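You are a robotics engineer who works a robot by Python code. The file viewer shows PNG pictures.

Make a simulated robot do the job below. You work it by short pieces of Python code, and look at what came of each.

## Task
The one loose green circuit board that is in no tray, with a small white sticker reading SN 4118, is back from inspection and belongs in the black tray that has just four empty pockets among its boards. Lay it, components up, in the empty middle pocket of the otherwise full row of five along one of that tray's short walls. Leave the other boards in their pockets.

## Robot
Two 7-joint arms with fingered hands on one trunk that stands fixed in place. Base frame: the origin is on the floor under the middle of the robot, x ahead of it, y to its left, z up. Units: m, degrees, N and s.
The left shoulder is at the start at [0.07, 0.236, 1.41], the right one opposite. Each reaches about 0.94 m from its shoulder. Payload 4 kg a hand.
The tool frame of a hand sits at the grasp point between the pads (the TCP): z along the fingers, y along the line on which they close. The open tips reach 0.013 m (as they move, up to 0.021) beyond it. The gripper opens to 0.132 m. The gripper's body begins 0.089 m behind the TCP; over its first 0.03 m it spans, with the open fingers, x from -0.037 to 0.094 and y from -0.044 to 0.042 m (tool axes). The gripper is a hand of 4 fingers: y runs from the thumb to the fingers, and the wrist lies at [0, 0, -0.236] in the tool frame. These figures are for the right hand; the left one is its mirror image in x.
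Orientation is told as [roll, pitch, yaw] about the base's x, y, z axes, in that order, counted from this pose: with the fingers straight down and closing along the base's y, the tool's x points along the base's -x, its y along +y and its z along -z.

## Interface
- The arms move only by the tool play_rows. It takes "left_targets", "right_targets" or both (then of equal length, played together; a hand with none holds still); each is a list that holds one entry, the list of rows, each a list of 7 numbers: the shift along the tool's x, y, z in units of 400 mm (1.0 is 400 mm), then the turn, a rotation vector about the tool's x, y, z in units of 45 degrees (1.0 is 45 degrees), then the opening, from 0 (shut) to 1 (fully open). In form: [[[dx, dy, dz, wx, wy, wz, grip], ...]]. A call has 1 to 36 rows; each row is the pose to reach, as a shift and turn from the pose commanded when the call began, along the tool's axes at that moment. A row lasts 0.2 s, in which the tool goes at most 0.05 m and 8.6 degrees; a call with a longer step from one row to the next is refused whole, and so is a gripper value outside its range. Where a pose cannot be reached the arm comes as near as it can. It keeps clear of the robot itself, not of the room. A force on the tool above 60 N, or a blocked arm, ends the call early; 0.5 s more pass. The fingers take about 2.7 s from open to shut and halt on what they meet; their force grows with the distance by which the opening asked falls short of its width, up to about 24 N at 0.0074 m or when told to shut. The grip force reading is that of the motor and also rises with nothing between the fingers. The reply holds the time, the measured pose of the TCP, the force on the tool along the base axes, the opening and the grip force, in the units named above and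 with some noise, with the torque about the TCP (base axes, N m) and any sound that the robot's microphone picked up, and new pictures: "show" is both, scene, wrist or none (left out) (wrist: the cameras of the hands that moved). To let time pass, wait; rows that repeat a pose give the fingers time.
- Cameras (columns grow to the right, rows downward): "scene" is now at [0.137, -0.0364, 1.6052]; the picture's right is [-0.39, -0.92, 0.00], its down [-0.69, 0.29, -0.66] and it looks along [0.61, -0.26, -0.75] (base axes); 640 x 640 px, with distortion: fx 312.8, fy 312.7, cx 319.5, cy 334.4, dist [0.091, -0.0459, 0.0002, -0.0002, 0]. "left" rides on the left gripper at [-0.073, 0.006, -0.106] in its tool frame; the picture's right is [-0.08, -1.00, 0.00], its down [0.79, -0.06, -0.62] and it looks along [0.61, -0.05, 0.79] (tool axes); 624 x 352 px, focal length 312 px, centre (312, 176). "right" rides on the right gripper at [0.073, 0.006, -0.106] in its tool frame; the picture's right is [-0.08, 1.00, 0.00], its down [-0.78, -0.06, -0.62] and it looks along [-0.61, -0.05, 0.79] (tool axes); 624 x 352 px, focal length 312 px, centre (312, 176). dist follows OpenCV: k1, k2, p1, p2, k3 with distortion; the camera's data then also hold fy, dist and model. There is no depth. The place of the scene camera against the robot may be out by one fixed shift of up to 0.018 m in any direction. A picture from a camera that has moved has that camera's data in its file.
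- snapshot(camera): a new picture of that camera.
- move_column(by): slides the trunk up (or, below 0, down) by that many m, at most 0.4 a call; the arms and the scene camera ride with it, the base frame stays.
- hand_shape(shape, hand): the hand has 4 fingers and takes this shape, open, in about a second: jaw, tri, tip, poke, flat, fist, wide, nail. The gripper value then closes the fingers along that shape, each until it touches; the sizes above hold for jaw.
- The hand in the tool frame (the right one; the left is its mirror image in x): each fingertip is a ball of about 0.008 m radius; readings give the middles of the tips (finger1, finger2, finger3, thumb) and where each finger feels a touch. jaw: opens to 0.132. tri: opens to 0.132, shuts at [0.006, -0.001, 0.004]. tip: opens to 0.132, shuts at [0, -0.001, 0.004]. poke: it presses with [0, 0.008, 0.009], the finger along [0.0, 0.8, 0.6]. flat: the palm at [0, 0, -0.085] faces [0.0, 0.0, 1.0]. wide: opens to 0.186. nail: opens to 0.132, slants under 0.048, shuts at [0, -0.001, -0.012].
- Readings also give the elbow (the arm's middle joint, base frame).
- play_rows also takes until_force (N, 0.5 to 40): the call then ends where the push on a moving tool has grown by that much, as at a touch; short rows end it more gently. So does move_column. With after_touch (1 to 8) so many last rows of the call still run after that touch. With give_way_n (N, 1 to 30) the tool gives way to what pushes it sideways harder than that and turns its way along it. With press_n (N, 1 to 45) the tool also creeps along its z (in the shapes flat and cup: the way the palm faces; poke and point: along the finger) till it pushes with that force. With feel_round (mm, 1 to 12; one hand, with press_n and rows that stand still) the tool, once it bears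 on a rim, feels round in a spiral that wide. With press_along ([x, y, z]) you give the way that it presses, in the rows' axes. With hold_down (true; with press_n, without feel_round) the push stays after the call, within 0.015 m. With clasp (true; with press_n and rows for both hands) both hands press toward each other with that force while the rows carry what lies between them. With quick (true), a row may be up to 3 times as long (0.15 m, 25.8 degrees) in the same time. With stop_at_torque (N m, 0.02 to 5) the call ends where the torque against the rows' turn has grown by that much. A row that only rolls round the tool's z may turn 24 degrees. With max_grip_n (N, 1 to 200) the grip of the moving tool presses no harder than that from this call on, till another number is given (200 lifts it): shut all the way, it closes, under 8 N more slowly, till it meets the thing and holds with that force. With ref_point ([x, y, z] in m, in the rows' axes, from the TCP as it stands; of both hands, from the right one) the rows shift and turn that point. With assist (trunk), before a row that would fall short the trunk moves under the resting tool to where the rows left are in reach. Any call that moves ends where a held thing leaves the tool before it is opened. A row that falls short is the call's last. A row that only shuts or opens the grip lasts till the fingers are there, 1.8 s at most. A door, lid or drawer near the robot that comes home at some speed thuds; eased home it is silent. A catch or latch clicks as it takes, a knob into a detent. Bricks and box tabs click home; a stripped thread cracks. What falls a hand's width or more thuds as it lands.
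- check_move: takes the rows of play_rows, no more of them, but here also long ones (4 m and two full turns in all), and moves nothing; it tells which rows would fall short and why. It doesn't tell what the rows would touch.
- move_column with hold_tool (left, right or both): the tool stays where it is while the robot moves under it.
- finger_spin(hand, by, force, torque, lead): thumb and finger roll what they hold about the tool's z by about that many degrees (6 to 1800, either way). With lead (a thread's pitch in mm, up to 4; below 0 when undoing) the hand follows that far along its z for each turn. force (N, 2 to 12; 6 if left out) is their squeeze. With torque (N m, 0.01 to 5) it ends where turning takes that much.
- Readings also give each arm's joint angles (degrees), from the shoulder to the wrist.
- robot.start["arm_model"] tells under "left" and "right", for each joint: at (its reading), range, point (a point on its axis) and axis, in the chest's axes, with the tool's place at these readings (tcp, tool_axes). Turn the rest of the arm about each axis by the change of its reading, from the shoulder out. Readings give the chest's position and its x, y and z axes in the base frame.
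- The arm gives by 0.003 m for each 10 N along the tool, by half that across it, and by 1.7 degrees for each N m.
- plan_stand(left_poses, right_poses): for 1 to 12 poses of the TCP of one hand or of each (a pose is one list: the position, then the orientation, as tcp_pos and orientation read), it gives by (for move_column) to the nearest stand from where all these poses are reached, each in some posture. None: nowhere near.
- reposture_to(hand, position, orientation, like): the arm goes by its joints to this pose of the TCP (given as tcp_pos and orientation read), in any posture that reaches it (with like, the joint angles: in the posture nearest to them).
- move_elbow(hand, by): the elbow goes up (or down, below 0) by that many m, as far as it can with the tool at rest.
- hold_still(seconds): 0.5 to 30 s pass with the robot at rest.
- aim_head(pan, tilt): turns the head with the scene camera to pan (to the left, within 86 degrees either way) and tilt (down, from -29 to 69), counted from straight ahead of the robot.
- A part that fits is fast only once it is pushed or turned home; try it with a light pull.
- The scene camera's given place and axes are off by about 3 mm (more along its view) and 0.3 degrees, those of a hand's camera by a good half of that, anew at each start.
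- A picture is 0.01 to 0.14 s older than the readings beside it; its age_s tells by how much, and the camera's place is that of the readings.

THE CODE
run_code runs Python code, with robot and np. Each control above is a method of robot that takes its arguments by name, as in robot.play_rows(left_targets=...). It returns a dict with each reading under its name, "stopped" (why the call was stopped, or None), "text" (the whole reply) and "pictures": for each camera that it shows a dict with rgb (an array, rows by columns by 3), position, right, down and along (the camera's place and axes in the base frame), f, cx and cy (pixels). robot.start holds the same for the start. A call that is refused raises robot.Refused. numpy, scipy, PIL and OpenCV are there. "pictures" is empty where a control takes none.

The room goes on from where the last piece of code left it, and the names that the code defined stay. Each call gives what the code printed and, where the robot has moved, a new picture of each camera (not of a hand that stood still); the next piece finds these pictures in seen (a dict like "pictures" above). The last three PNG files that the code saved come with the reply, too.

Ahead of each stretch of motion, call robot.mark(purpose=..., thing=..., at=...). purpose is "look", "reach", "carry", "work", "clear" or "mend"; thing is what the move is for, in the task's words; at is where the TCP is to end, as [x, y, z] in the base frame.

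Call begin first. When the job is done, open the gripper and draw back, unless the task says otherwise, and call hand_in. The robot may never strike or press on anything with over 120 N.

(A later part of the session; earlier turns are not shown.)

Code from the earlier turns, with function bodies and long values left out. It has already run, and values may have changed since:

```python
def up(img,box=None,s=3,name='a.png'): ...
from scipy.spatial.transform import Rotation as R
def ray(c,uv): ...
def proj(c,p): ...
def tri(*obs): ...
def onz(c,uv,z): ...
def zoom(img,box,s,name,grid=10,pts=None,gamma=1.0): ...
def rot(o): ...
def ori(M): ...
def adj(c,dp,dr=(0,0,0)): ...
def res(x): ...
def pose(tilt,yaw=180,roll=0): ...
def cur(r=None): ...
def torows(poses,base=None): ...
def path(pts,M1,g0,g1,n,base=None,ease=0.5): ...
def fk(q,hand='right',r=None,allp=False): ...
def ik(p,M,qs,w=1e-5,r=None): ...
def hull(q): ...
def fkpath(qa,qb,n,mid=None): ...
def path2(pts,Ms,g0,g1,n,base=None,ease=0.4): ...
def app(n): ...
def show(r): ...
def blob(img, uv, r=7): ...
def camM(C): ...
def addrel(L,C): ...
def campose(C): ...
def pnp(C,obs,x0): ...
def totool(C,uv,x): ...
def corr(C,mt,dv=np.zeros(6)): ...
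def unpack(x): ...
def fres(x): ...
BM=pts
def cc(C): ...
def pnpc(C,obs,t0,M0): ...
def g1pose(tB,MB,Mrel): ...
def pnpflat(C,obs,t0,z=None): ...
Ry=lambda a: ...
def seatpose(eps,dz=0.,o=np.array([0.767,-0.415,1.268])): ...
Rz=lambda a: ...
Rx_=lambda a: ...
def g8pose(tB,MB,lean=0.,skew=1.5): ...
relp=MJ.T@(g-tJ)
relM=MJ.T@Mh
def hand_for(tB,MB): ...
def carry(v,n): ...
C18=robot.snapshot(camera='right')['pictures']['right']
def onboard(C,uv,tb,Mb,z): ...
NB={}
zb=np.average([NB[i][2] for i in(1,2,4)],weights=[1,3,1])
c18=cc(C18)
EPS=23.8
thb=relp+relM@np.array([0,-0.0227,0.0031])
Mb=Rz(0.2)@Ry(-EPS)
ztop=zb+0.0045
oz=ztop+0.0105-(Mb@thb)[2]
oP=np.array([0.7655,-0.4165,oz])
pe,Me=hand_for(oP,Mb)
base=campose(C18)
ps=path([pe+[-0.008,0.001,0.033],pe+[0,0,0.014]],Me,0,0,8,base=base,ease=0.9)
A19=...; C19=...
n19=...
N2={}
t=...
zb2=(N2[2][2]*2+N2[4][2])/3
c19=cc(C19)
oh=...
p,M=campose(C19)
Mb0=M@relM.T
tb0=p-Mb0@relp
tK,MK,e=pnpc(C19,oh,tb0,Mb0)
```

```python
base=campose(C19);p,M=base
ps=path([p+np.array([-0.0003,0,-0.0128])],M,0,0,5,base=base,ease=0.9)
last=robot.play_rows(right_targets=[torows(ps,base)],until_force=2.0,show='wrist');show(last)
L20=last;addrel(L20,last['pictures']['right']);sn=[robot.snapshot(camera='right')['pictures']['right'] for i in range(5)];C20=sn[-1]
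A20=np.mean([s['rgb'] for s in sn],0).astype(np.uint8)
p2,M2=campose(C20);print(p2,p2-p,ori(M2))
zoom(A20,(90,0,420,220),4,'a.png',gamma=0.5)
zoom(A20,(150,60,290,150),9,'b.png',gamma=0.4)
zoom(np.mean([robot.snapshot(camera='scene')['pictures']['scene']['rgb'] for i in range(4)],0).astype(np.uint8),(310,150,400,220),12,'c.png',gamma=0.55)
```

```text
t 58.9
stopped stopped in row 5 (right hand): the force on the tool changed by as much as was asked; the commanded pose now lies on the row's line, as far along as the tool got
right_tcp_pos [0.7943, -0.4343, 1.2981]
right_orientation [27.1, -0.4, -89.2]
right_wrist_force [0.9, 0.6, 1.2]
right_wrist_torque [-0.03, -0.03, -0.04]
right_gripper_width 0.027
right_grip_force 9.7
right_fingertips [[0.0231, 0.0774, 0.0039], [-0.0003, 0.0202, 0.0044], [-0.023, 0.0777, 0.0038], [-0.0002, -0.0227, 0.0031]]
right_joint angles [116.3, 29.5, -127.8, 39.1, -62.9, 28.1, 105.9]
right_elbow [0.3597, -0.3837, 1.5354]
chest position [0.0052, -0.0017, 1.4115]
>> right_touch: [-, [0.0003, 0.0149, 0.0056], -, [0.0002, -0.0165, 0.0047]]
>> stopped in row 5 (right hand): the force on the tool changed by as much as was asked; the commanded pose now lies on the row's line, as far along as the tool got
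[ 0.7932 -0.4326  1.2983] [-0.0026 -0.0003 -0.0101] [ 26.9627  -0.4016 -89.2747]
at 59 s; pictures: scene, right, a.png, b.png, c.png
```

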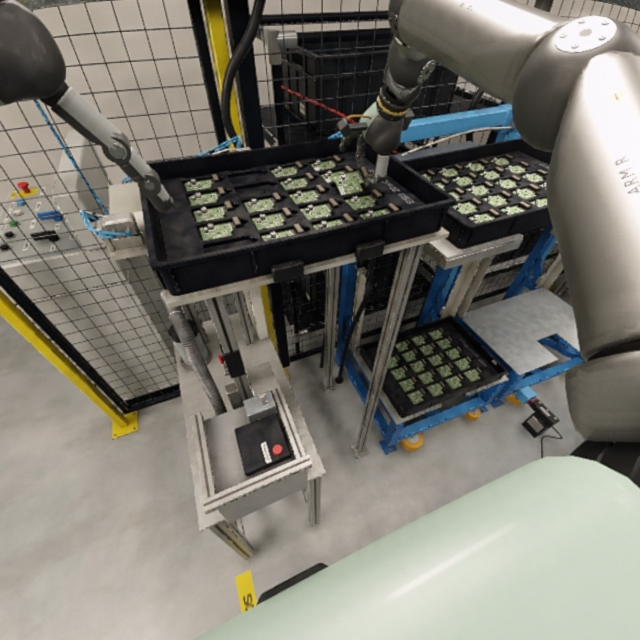

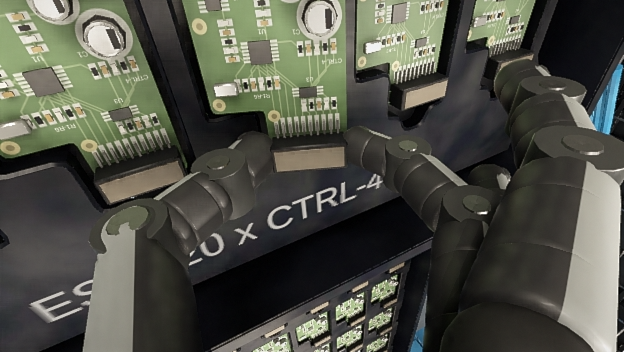

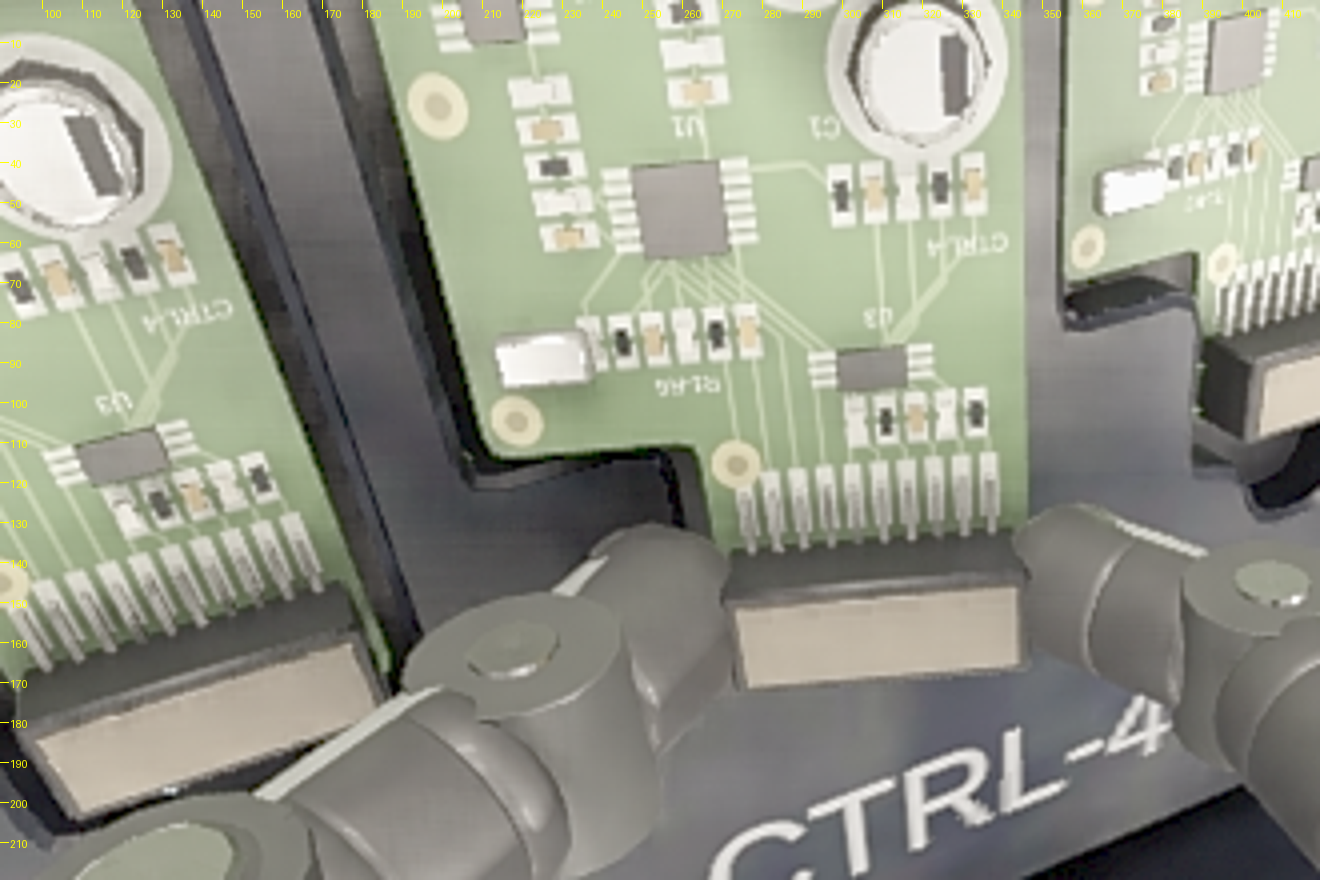

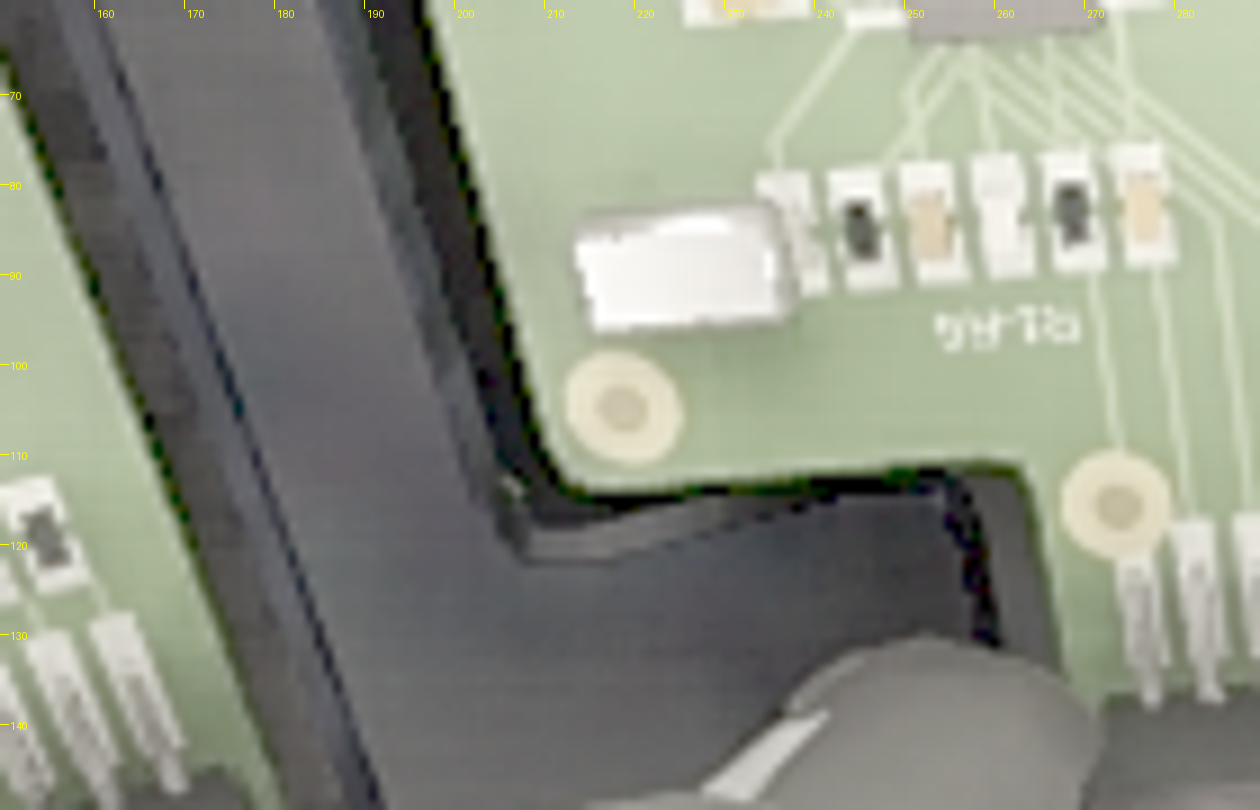

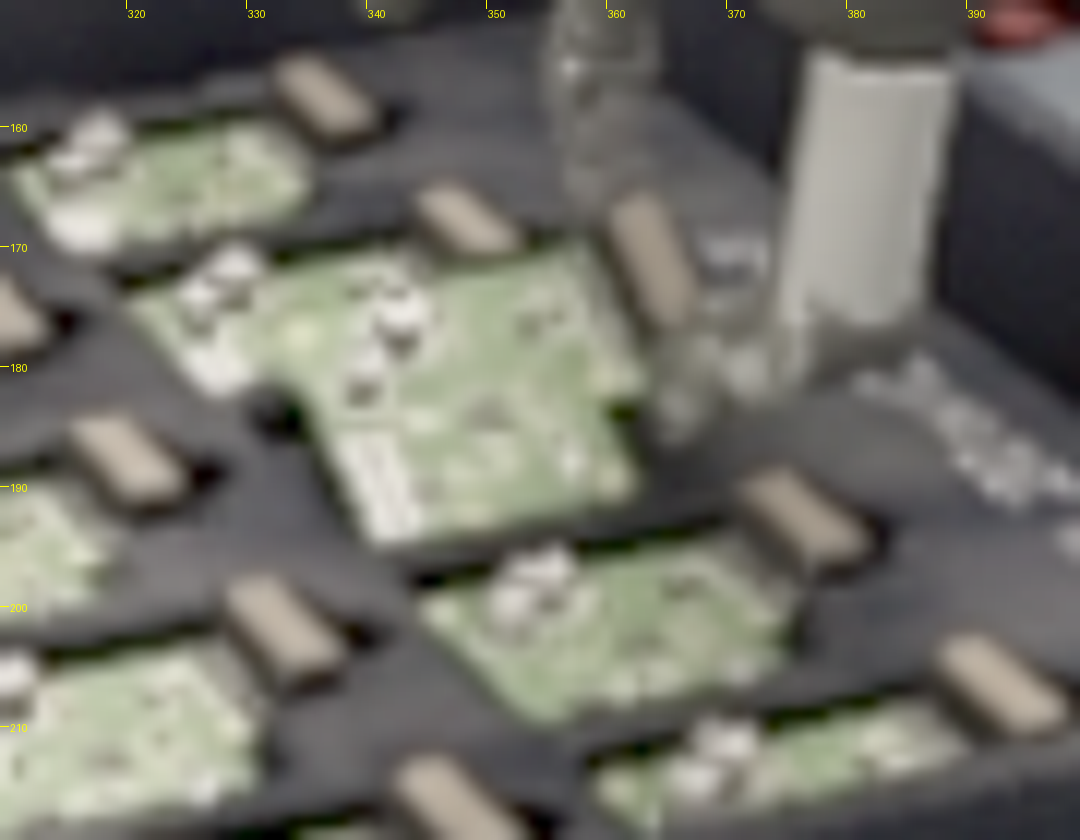

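```python
r=robot.hold_still(seconds=0.6);show(r);print([l for l in r['text'].split('\n') if 'right_mean' in l]);last=r
sn=[robot.snapshot(camera='right')['pictures']['right'] for i in range(5)];C20=sn[-1]
A20=np.mean([s['rgb'] for s in sn],0).astype(np.uint8)
p2,M2=campose(C20);print(p2,p2-p,ori(M2))
zoom(A20,(0,0,220,210),6,'a.png',gamma=0.55)
zoom(A20,(340,0,460,135),9,'b.png',gamma=0.55)
```

```text
t 59.5
stopped None
right_tcp_pos [0.7942, -0.4345, 1.2982]
right_orientation [27.1, -0.3, -89.1]
right_wrist_force [-0.4, 0.1, 0.3]
right_wrist_torque [-0.03, -0.01, -0.01]
right_gripper_width 0.027
right_grip_force 9.4
right_fingertips [[0.0231, 0.0774, 0.0039], [-0.0003, 0.0202, 0.0044], [-0.023, 0.0777, 0.0038], [-0.0002, -0.0227, 0.0031]]
right_joint angles [116.4, 29.5, -127.8, 39.2, -62.9, 28.1, 106.0]
right_elbow [0.3594, -0.3853, 1.5365]
chest position [0.0052, -0.0017, 1.4115]
>> right_touch: [-, [-0.0002, 0.0152, 0.0052], -, [0.0004, -0.0164, 0.0034]]
['right_mean force: [0.19, -0.06, 0.28]']
[ 0.7932 -0.4329  1.2983] [-0.0027 -0.0006 -0.0101] [ 26.9962  -0.403  -89.2924]
at 60 s; pictures: scene, a.png, b.png
```

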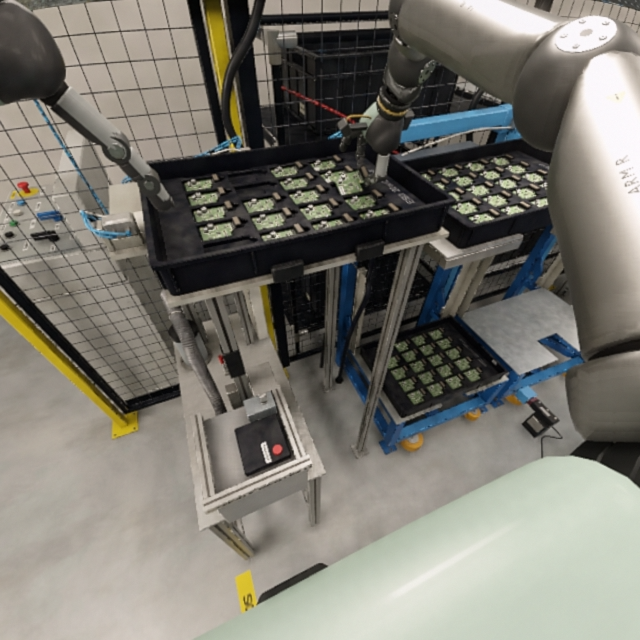

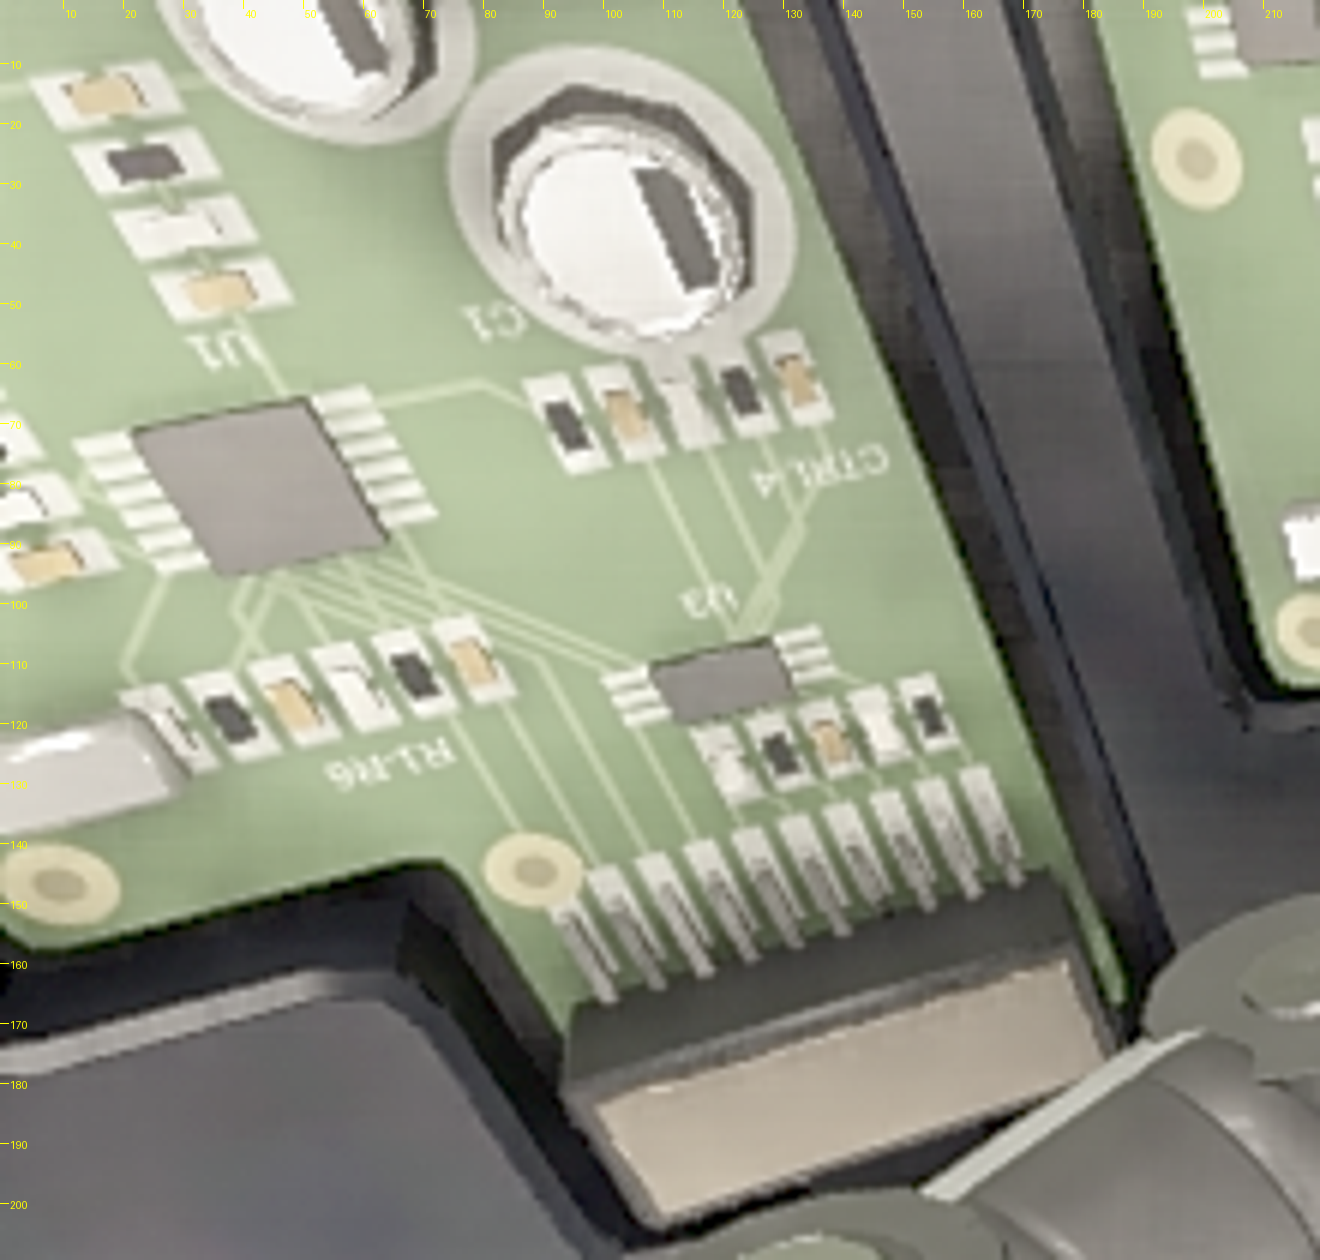

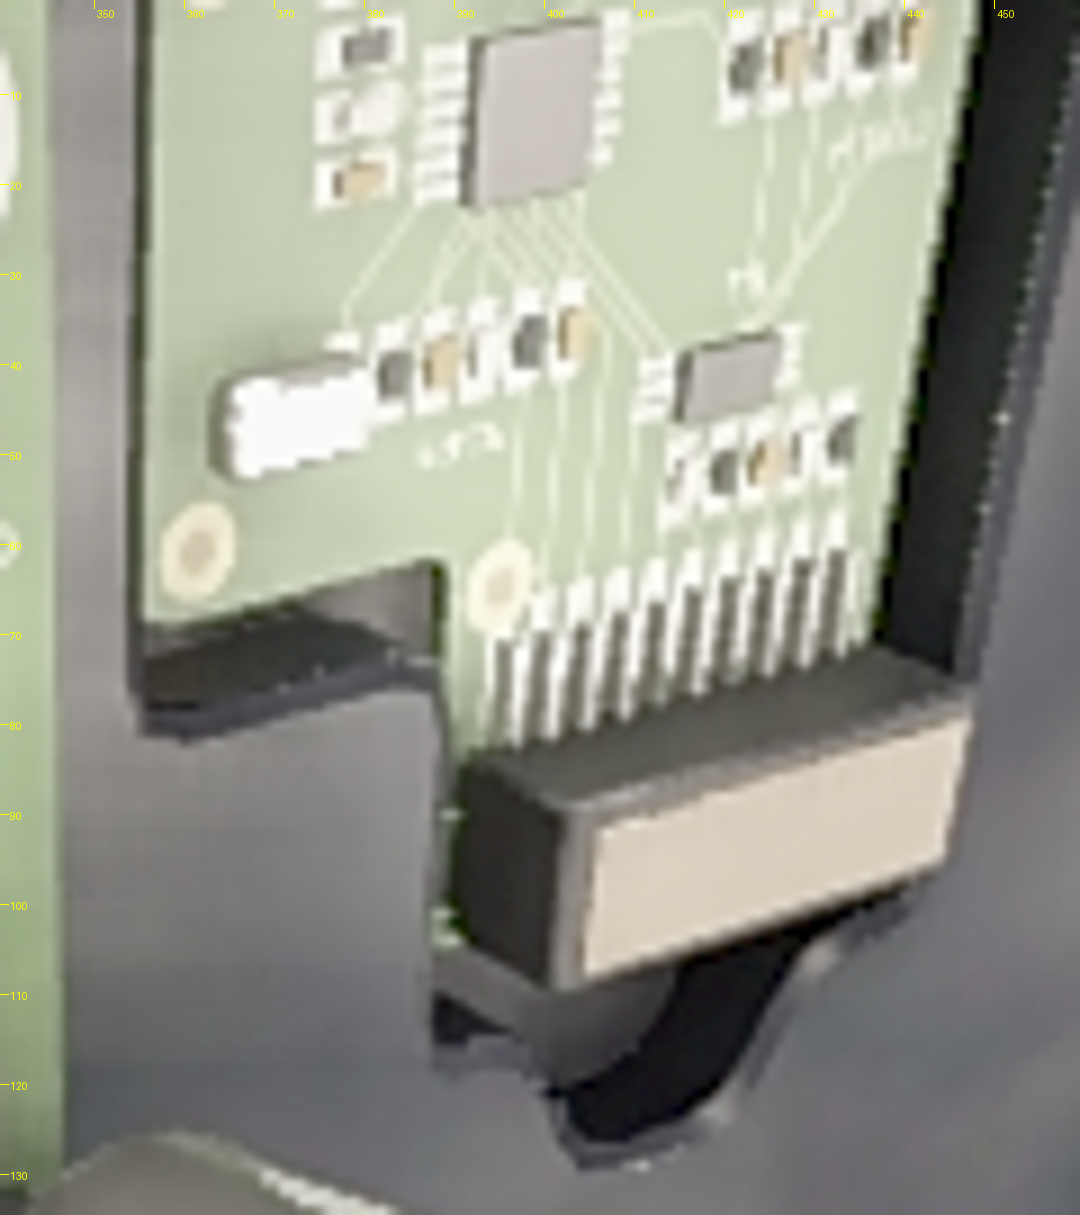

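```python
n20={2:{'pNR':(9.3,146.8),'pT':(88.3,144.6),'R2':(37.7,119),'R3':(48.7,117),'R5':(68.5,112),'R6':(78.3,110),'K2':(129.3,125),'K3':(137.8,123),'K5':(154.3,118.5),'T':(36,47.8),'L5':(7.3,93.3),'D1':(93.7,70.3),'D2':(103.8,68.3),'D4':(122.7,64.7),'D5':(132,62.7),'bin':(98.7,183.5),'bif':(177.3,159.7),'bon':(109.7,202.7)},
4:{'pNR':(361.6,60.6),'pT':(395.3,64.3),'R2':(383.6,41),'R3':(388.6,40),'R5':(398.3,37.5),'R6':(403.3,36.3),'K2':(420,51.8),'K3':(424.5,50.7),'K5':(433.2,48.4),'L5':(379.5,19.3),'D1':(422.3,7.2),'D4':(436.5,4.3),'bin':(405.7,91.3),'bif':(447.5,79),'bof':(444.3,95.3),'bon':(404.3,108)}}
N3={}
for i,o in n20.items():
    t,Mq,e=pnpflat(C20,o,NB[i]);print(i,t,t-N2[i],R.from_matrix(Mq).as_euler('xyz',degrees=True)[2].round(2),np.abs(e).max().round(2));N3[i]=t
c20=cc(C20);zb3=(N3[2][2]*2+N3[4][2])/3
# rim height from the notch rim's outer line in the first and last view (offsets taken out through board 2)
for h in(0.003,0.0045,0.006,0.0075):
    a=onz(c18,(115,108.7),NB[2][2]+h)-NB[2];b=onz(c20,(30,172.5),N3[2][2]+h)-N3[2]
    a2=onz(c18,(94,152),NB[2][2]+h)-NB[2];b2=onz(c20,(190,145),N3[2][2]+h)-N3[2]
    print(h,a[:2],b[:2],'pitch from far rims',onz(c20,(454,30),zb3+h)[0]-onz(c20,(139,2),zb3+h)[0],'r3 near',onz(c20,(167.5,2),zb3+h)[:2],onz(c20,(199,105),zb3+h)[:2],'notch',onz(c20,(213,122),zb3+h)[:2])
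Mb0=M2@relM.T;tb0=p2-Mb0@relp;print('board',tb0,tb0+Mb0@BM['NL'],'zb',zb3,'thumb',p2+M2@np.array([0,-0.0227,0.0031]))
```

```text
2 [ 0.6938 -0.4152  1.2671] [-0.0014 -0.0004  0.0004] 0.27 1.38
4 [ 0.8366 -0.416   1.2662] [-0.0008 -0.001  -0.0011] 1.26 1.14
0.003 [ 0.0053 -0.0058] [ 0.0046 -0.0063] pitch from far rims 0.14296633181689677 r3 near [ 0.7601 -0.3764] [ 0.76   -0.4127] notch [ 0.7634 -0.4213]
0.0045 [ 0.0055 -0.0052] [ 0.0053 -0.0056] pitch from far rims 0.14124798615744372 r3 near [ 0.76   -0.3762] [ 0.7599 -0.4121] notch [ 0.7633 -0.4206]
0.006 [ 0.0057 -0.0047] [ 0.0059 -0.0049] pitch from far rims 0.13952964049799055 r3 near [ 0.7599 -0.376 ] [ 0.7598 -0.4115] notch [ 0.7631 -0.4199]
0.0075 [ 0.0058 -0.0041] [ 0.0065 -0.0041] pitch from far rims 0.13781129483853738 r3 near [ 0.7598 -0.3758] [ 0.7597 -0.4109] notch [ 0.763  -0.4191]
board [ 0.7632 -0.4158  1.2734] [ 0.7633 -0.3633  1.2737] zb 1.2667911828959244 thumb [ 0.7743 -0.4332  1.2853]
at 60 s; pictures: none, as the robot has not moved
```

```python
base=campose(C20);p,M=base
ps=path([p+np.array([0.0008,0,-0.0035])],M,0,0,3,base=base,ease=0.5)
last=robot.play_rows(right_targets=[torows(ps,base)],until_force=3.0,show='wrist');show(last)
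L21=last;addrel(L21,last['pictures']['right']);sn=[robot.snapshot(camera='right')['pictures']['right'] for i in range(5)];C21=sn[-1]
A21=np.mean([s['rgb'] for s in sn],0).astype(np.uint8)
p2,M2=campose(C21);print(p2,p2-p,ori(M2))
zoom(A21,(90,0,420,220),4,'a.png',gamma=0.5)
zoom(A21,(150,60,290,150),9,'b.png',gamma=0.4)
zoom(np.mean([robot.snapshot(camera='scene')['pictures']['scene']['rgb'] for i in range(4)],0).astype(np.uint8),(310,150,400,220),12,'c.png',gamma=0.55)
```

```text
t 60.9
stopped stopped in row 3 (right hand): the force on the tool changed by as much as was asked; the commanded pose now lies on the row's line, as far along as the tool got
right_tcp_pos [0.7948, -0.4341, 1.2979]
right_orientation [27.1, -0.3, -89.1]
right_wrist_force [0.5, -1.1, 0.5]
right_wrist_torque [-0.05, 0.01, 0.02]
right_gripper_width 0.0269
right_grip_force 10.0
right_fingertips [[0.0231, 0.0774, 0.0039], [-0.0003, 0.0202, 0.0044], [-0.023, 0.0777, 0.0038], [-0.0002, -0.0227, 0.0031]]
right_joint angles [116.2, 29.3, -127.7, 38.8, -62.9, 28.1, 105.9]
right_elbow [0.3625, -0.3818, 1.5333]
chest position [0.0051, -0.0018, 1.4115]
>> right_touch: [-, [-0.0006, 0.0151, 0.0051], -, [0.0, -0.0169, 0.0052]]
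>> stopped in row 3 (right hand): the force on the tool changed by as much as was asked; the commanded pose now lies on the row's line, as far along as the tool got
[ 0.7938 -0.4325  1.2981] [ 0.0007  0.0004 -0.0003] [ 27.0061  -0.4203 -89.2673]
at 61 s; pictures: scene, a.png, b.png, c.png
```

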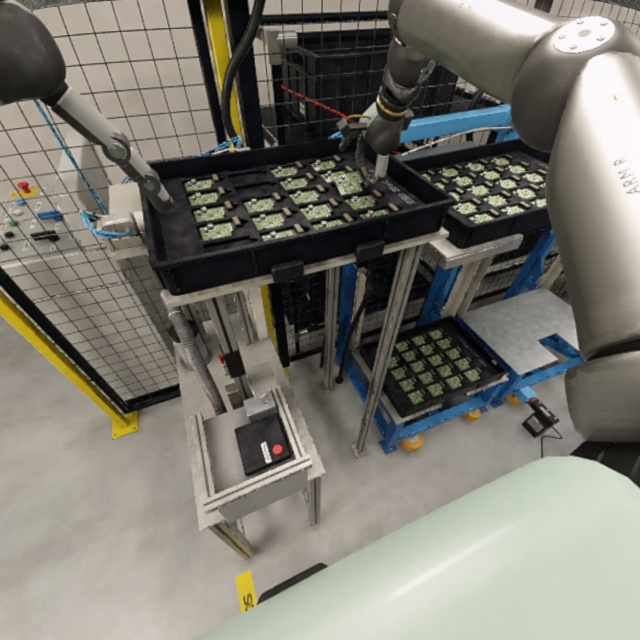

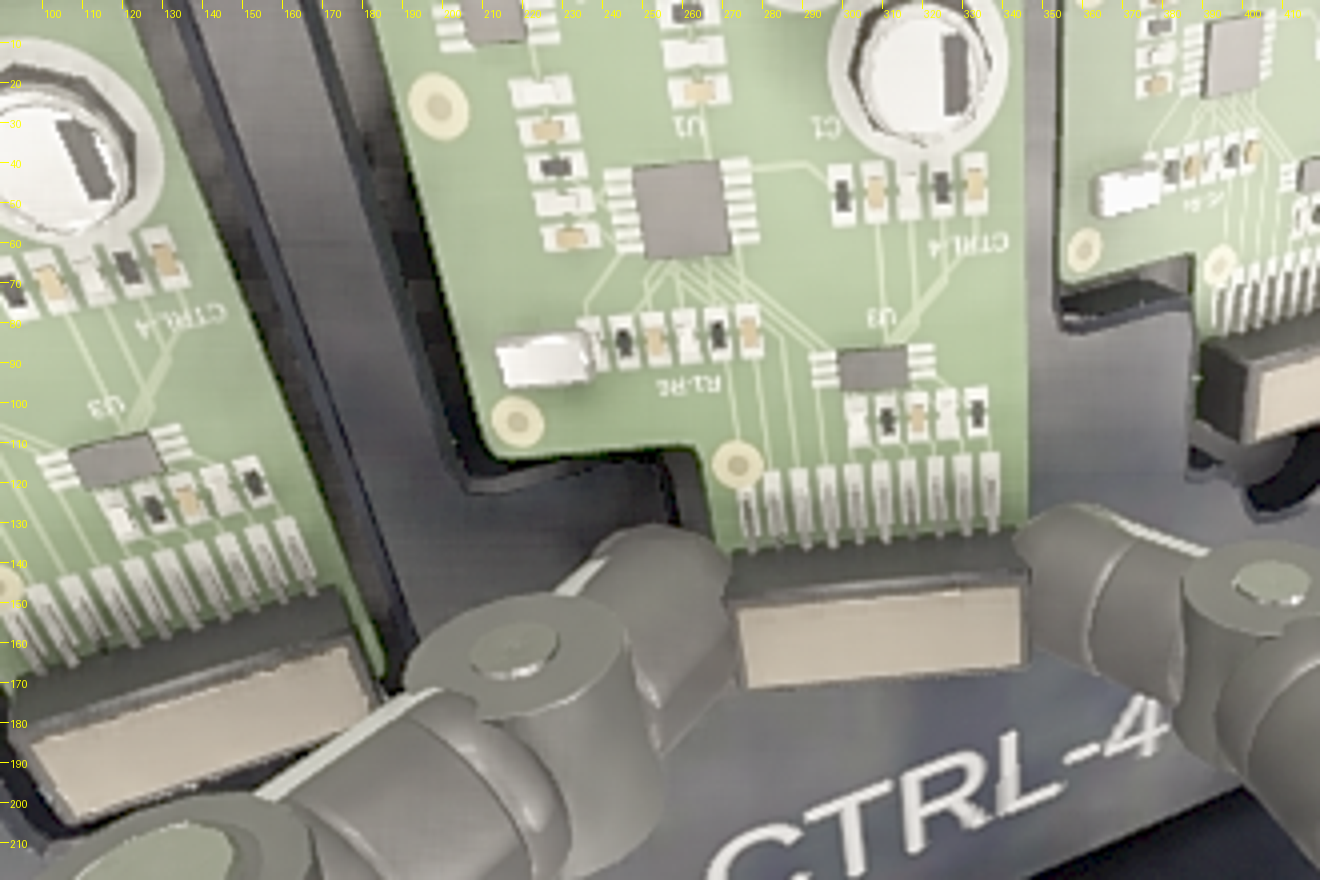

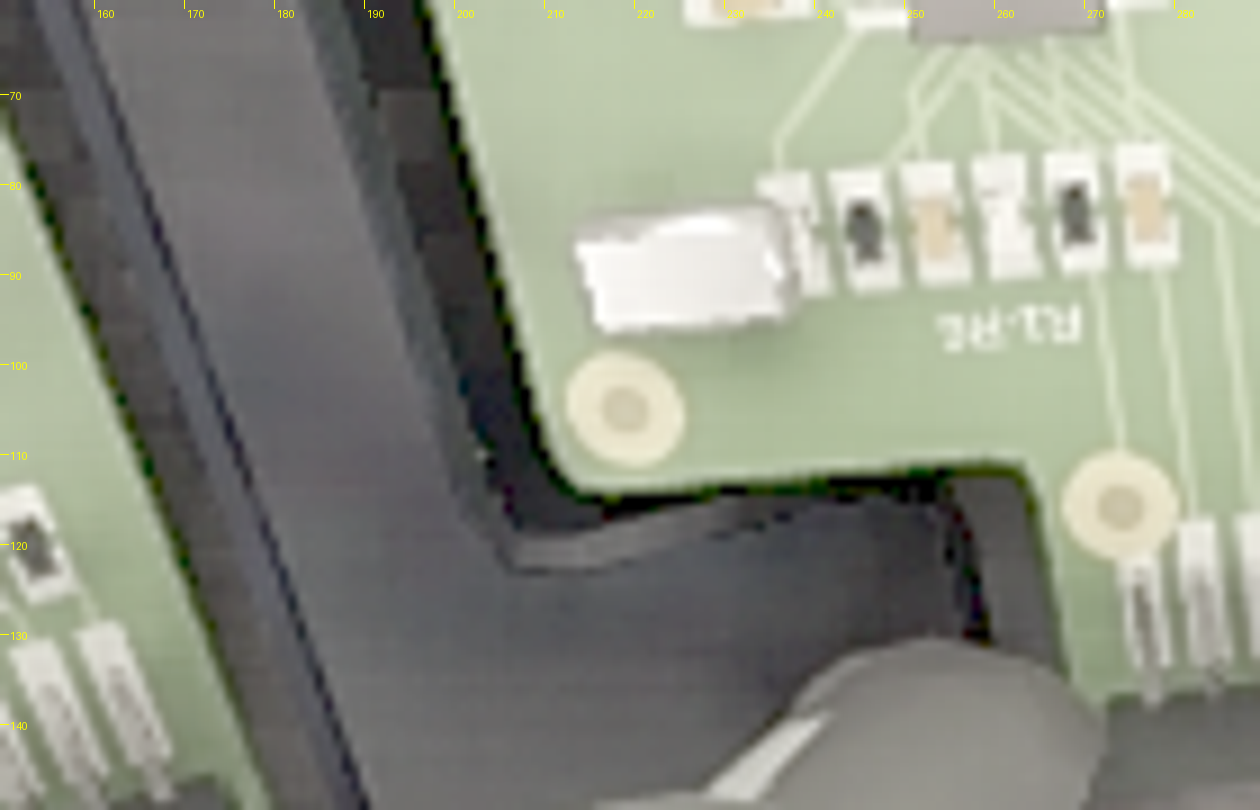

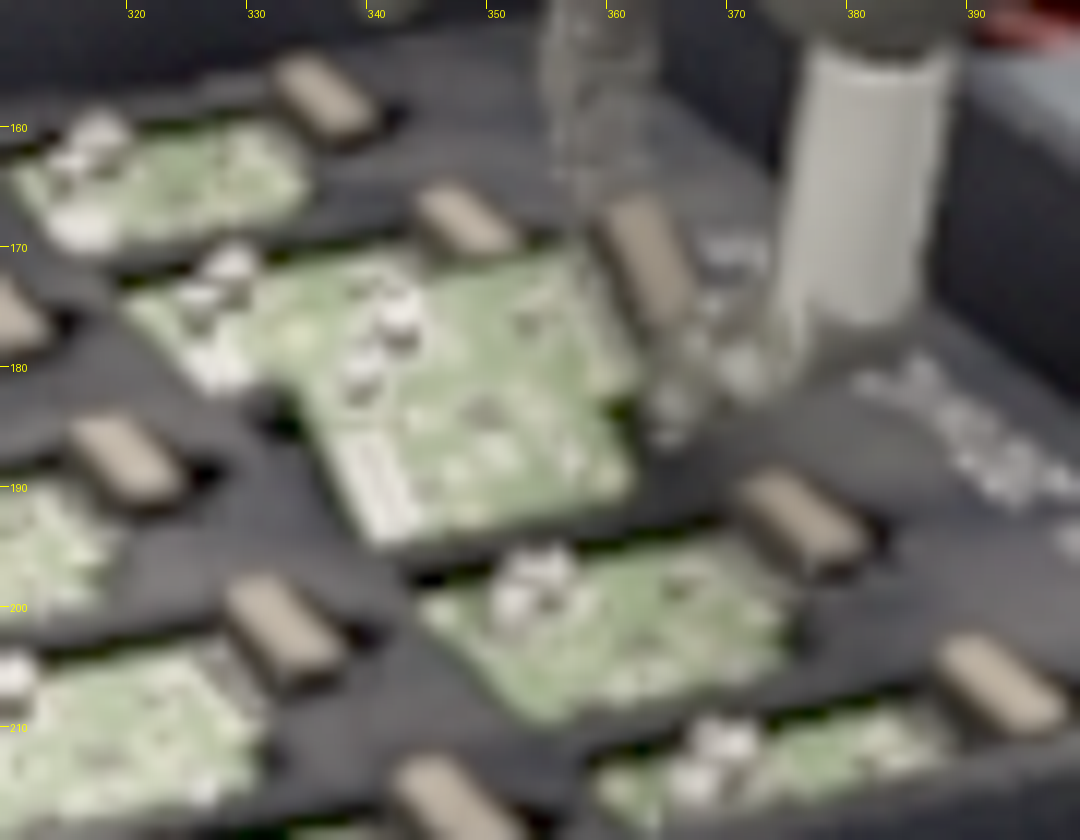

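```python
base=campose(C21);p,M=base
p1=p+np.array([-0.0013,0,0])
robot.mark(purpose="clear",thing="circuit board SN 4118: let it settle in the pocket",at=[float(v) for v in p1])
ps=[(p1,M,0.0),(p1,M,0.0),(p1,M,0.24),(p1+[0,0,0.001],M,0.27),(p1+[0,0,0.003],M,0.31)]
last=robot.play_rows(right_targets=[torows(ps,base)],show='both');show(last)
L22=last;addrel(L22,last['pictures']['right']);sn=[robot.snapshot(camera='right')['pictures']['right'] for i in range(5)];C22=sn[-1]
A22=np.mean([s['rgb'] for s in sn],0).astype(np.uint8)
p2,M2=campose(C22);print(p2,p2-p,ori(M2))
zoom(A22,(90,0,420,220),4,'a.png',gamma=0.55)
zoom(np.mean([robot.snapshot(camera='scene')['pictures']['scene']['rgb'] for i in range(4)],0).astype(np.uint8),(300,145,400,225),11,'c.png',gamma=0.55)
```

```text
t 62.6
stopped None
right_tcp_pos [0.7933, -0.4341, 1.301]
right_orientation [27.2, -0.3, -89.1]
right_wrist_force [0.8, -0.5, 1.9]
right_wrist_torque [0.02, 0.02, -0.02]
right_gripper_width 0.0406
right_grip_force 0.1
right_fingertips [[0.0229, 0.0966, -0.0075], [-0.0005, 0.0287, 0.0059], [-0.0238, 0.0935, -0.0058], [0.0003, -0.0291, 0.0036]]
right_joint angles [116.7, 29.7, -127.5, 39.5, -63.3, 27.8, 105.9]
right_elbow [0.3604, -0.3893, 1.5363]
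chest position [0.0049, -0.0016, 1.4116]
>> right_touch: [-, -, -, [0.0029, -0.0328, 0.0146]]
[ 0.7921 -0.4335  1.3009] [-0.0018 -0.0009  0.0028] [ 27.0865  -0.2494 -89.1398]
at 63 s; pictures: scene, right, a.png, c.png
```

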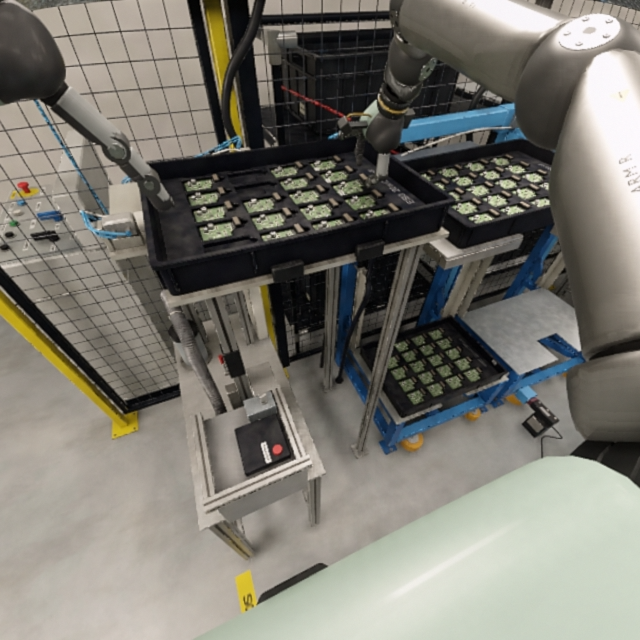

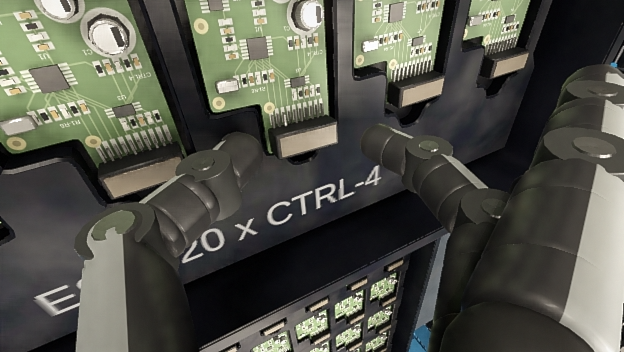

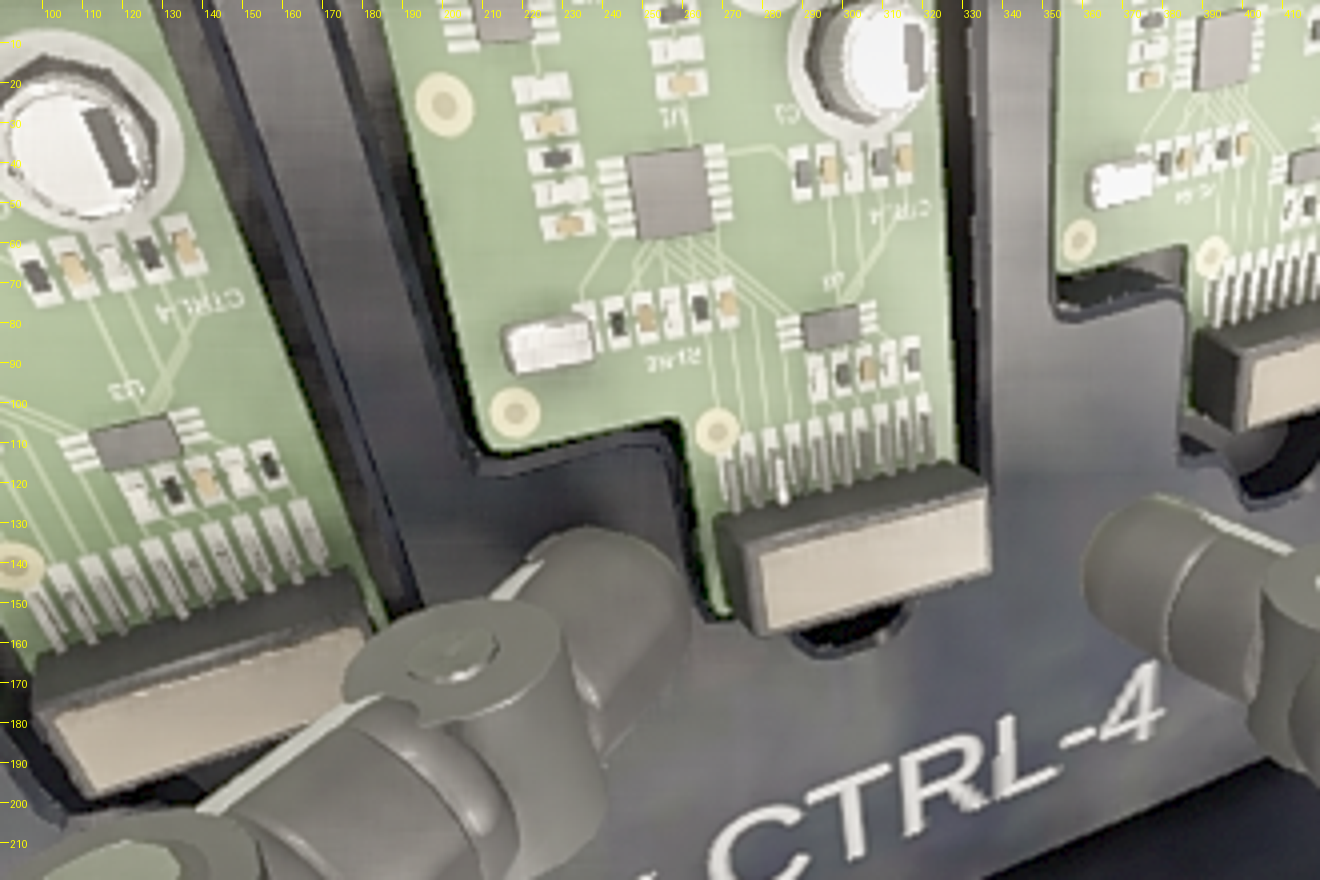

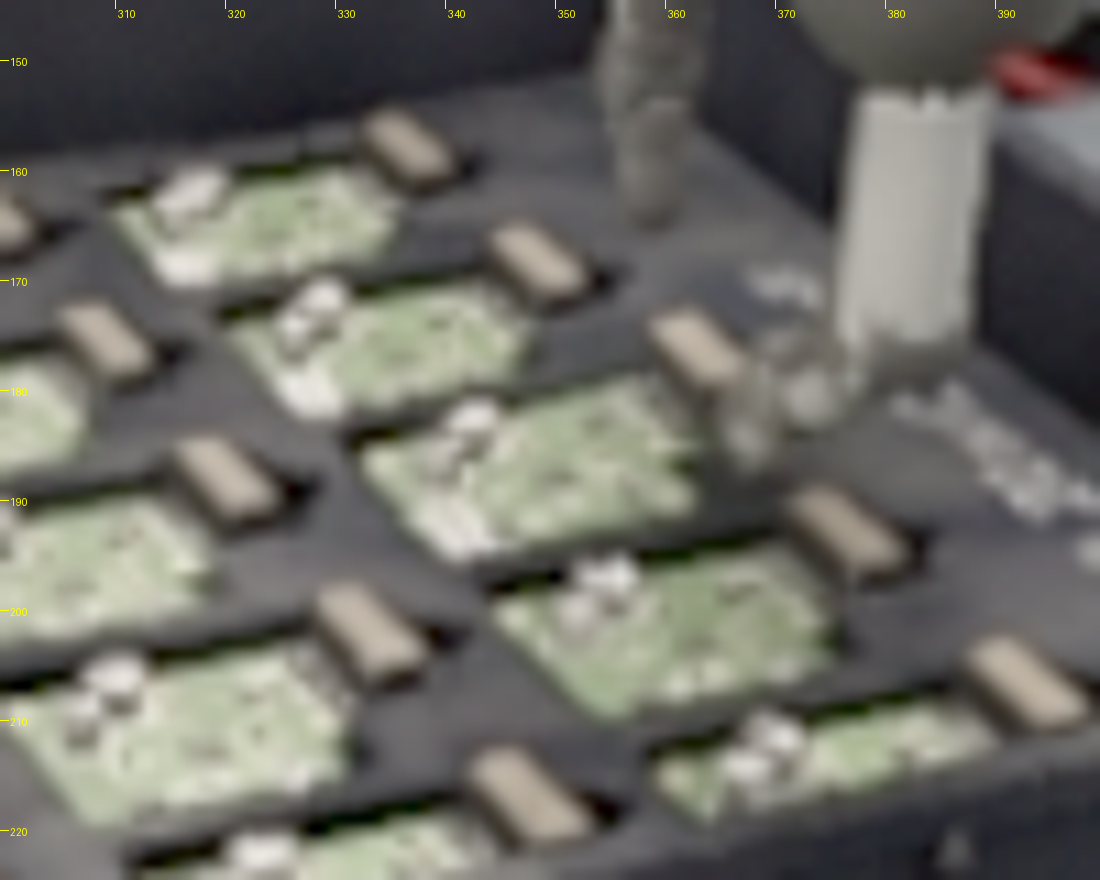

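```python
zoom(A22,(170,0,350,175),7,'a.png',gamma=0.55)
o22={'pNR':(218.1,102.5),'pN':(200.4,25.4),'pT':(268.8,107.2),'R2':(243.8,80),'R3':(251,78.7),'R5':(264.3,76.2),'R6':(271.5,75.2),'K2':(299.8,93),'K3':(306.3,91.7),'K5':(317.5,89),'T':(260.2,20.3),'L2':(226.7,30.2),'L3':(228.3,39),'L5':(231.7,55.4),'D1':(290,42.7),'D2':(296.3,41.7),'D4':(309.5,39.7),'D5':(315.5,38.7),'bin':(278.7,139),'bif':(335.5,123.5),'bof':(336,141.5),'bon':(281,157.5)}
tL,ML,e=pnpc(C22,o22,np.array([0.764,-0.416,1.268]),np.eye(3));print(tL,R.from_matrix(ML).as_euler('xyz',degrees=True),np.abs(e).max())
for k in('NR','NL','FL','notch','tab','cf1'): print(k,tL+ML@BM[k])
print('tab far',tL+ML@np.array([0.0545,-0.0249,0]))
c22=cc(C22);p,M=campose(C22);tt=p+M@np.array([0.0029,-0.0328,0.0146]);print('thumb touch',tt)
print('r2',onz(c22,(93.5,140.5),1.2668)-BM['pT'],'r4',onz(c22,(359.3,59.5),1.2668)-BM['pNR'])
for z in(1.2715,1.273): print(z,'near',onz(c22,(171,2),z),onz(c22,(201,100),z),'notch',onz(c22,(215,118),z),onz(c22,(250,110),z),'far',onz(c22,(335,2),z),onz(c22,(336.5,100),z),'tab near',onz(c22,(258,130),z),'recess',onz(c22,(300,164),z))
```

```text
[ 0.763  -0.4175  1.2725] [-6.0281  0.0536 -2.291 ] 1.4168000879743659
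NR [ 0.763  -0.4175  1.2725]
NL [ 0.765  -0.3653  1.2669]
FL [ 0.8195 -0.3674  1.2669]
notch [ 0.7835 -0.419   1.2725]
tab [ 0.7831 -0.4431  1.2751]
cf1 [ 0.8147 -0.4427  1.2855]
tab far [ 0.8164 -0.4444  1.275 ]
thumb touch [ 0.7695 -0.431   1.2729]
r2 [ 0.694  -0.4157  1.2668] r4 [ 0.8351 -0.4158  1.2668]
1.2715 near [ 0.76   -0.3771  1.2715] [ 0.7602 -0.4117  1.2715] notch [ 0.7636 -0.4206  1.2715] [ 0.7788 -0.4212  1.2715] far [ 0.8225 -0.3849  1.2715] [ 0.8225 -0.4279  1.2715] tab near [ 0.7807 -0.4317  1.2715] recess [ 0.7995 -0.4582  1.2715]
1.273 near [ 0.7599 -0.3769  1.273 ] [ 0.7601 -0.4111  1.273 ] notch [ 0.7634 -0.4199  1.273 ] [ 0.7785 -0.4205  1.273 ] far [ 0.8216 -0.3847  1.273 ] [ 0.8216 -0.4271  1.273 ] tab near [ 0.7803 -0.4309  1.273 ] recess [ 0.7989 -0.457   1.273 ]
at 63 s; pictures: a.png
```

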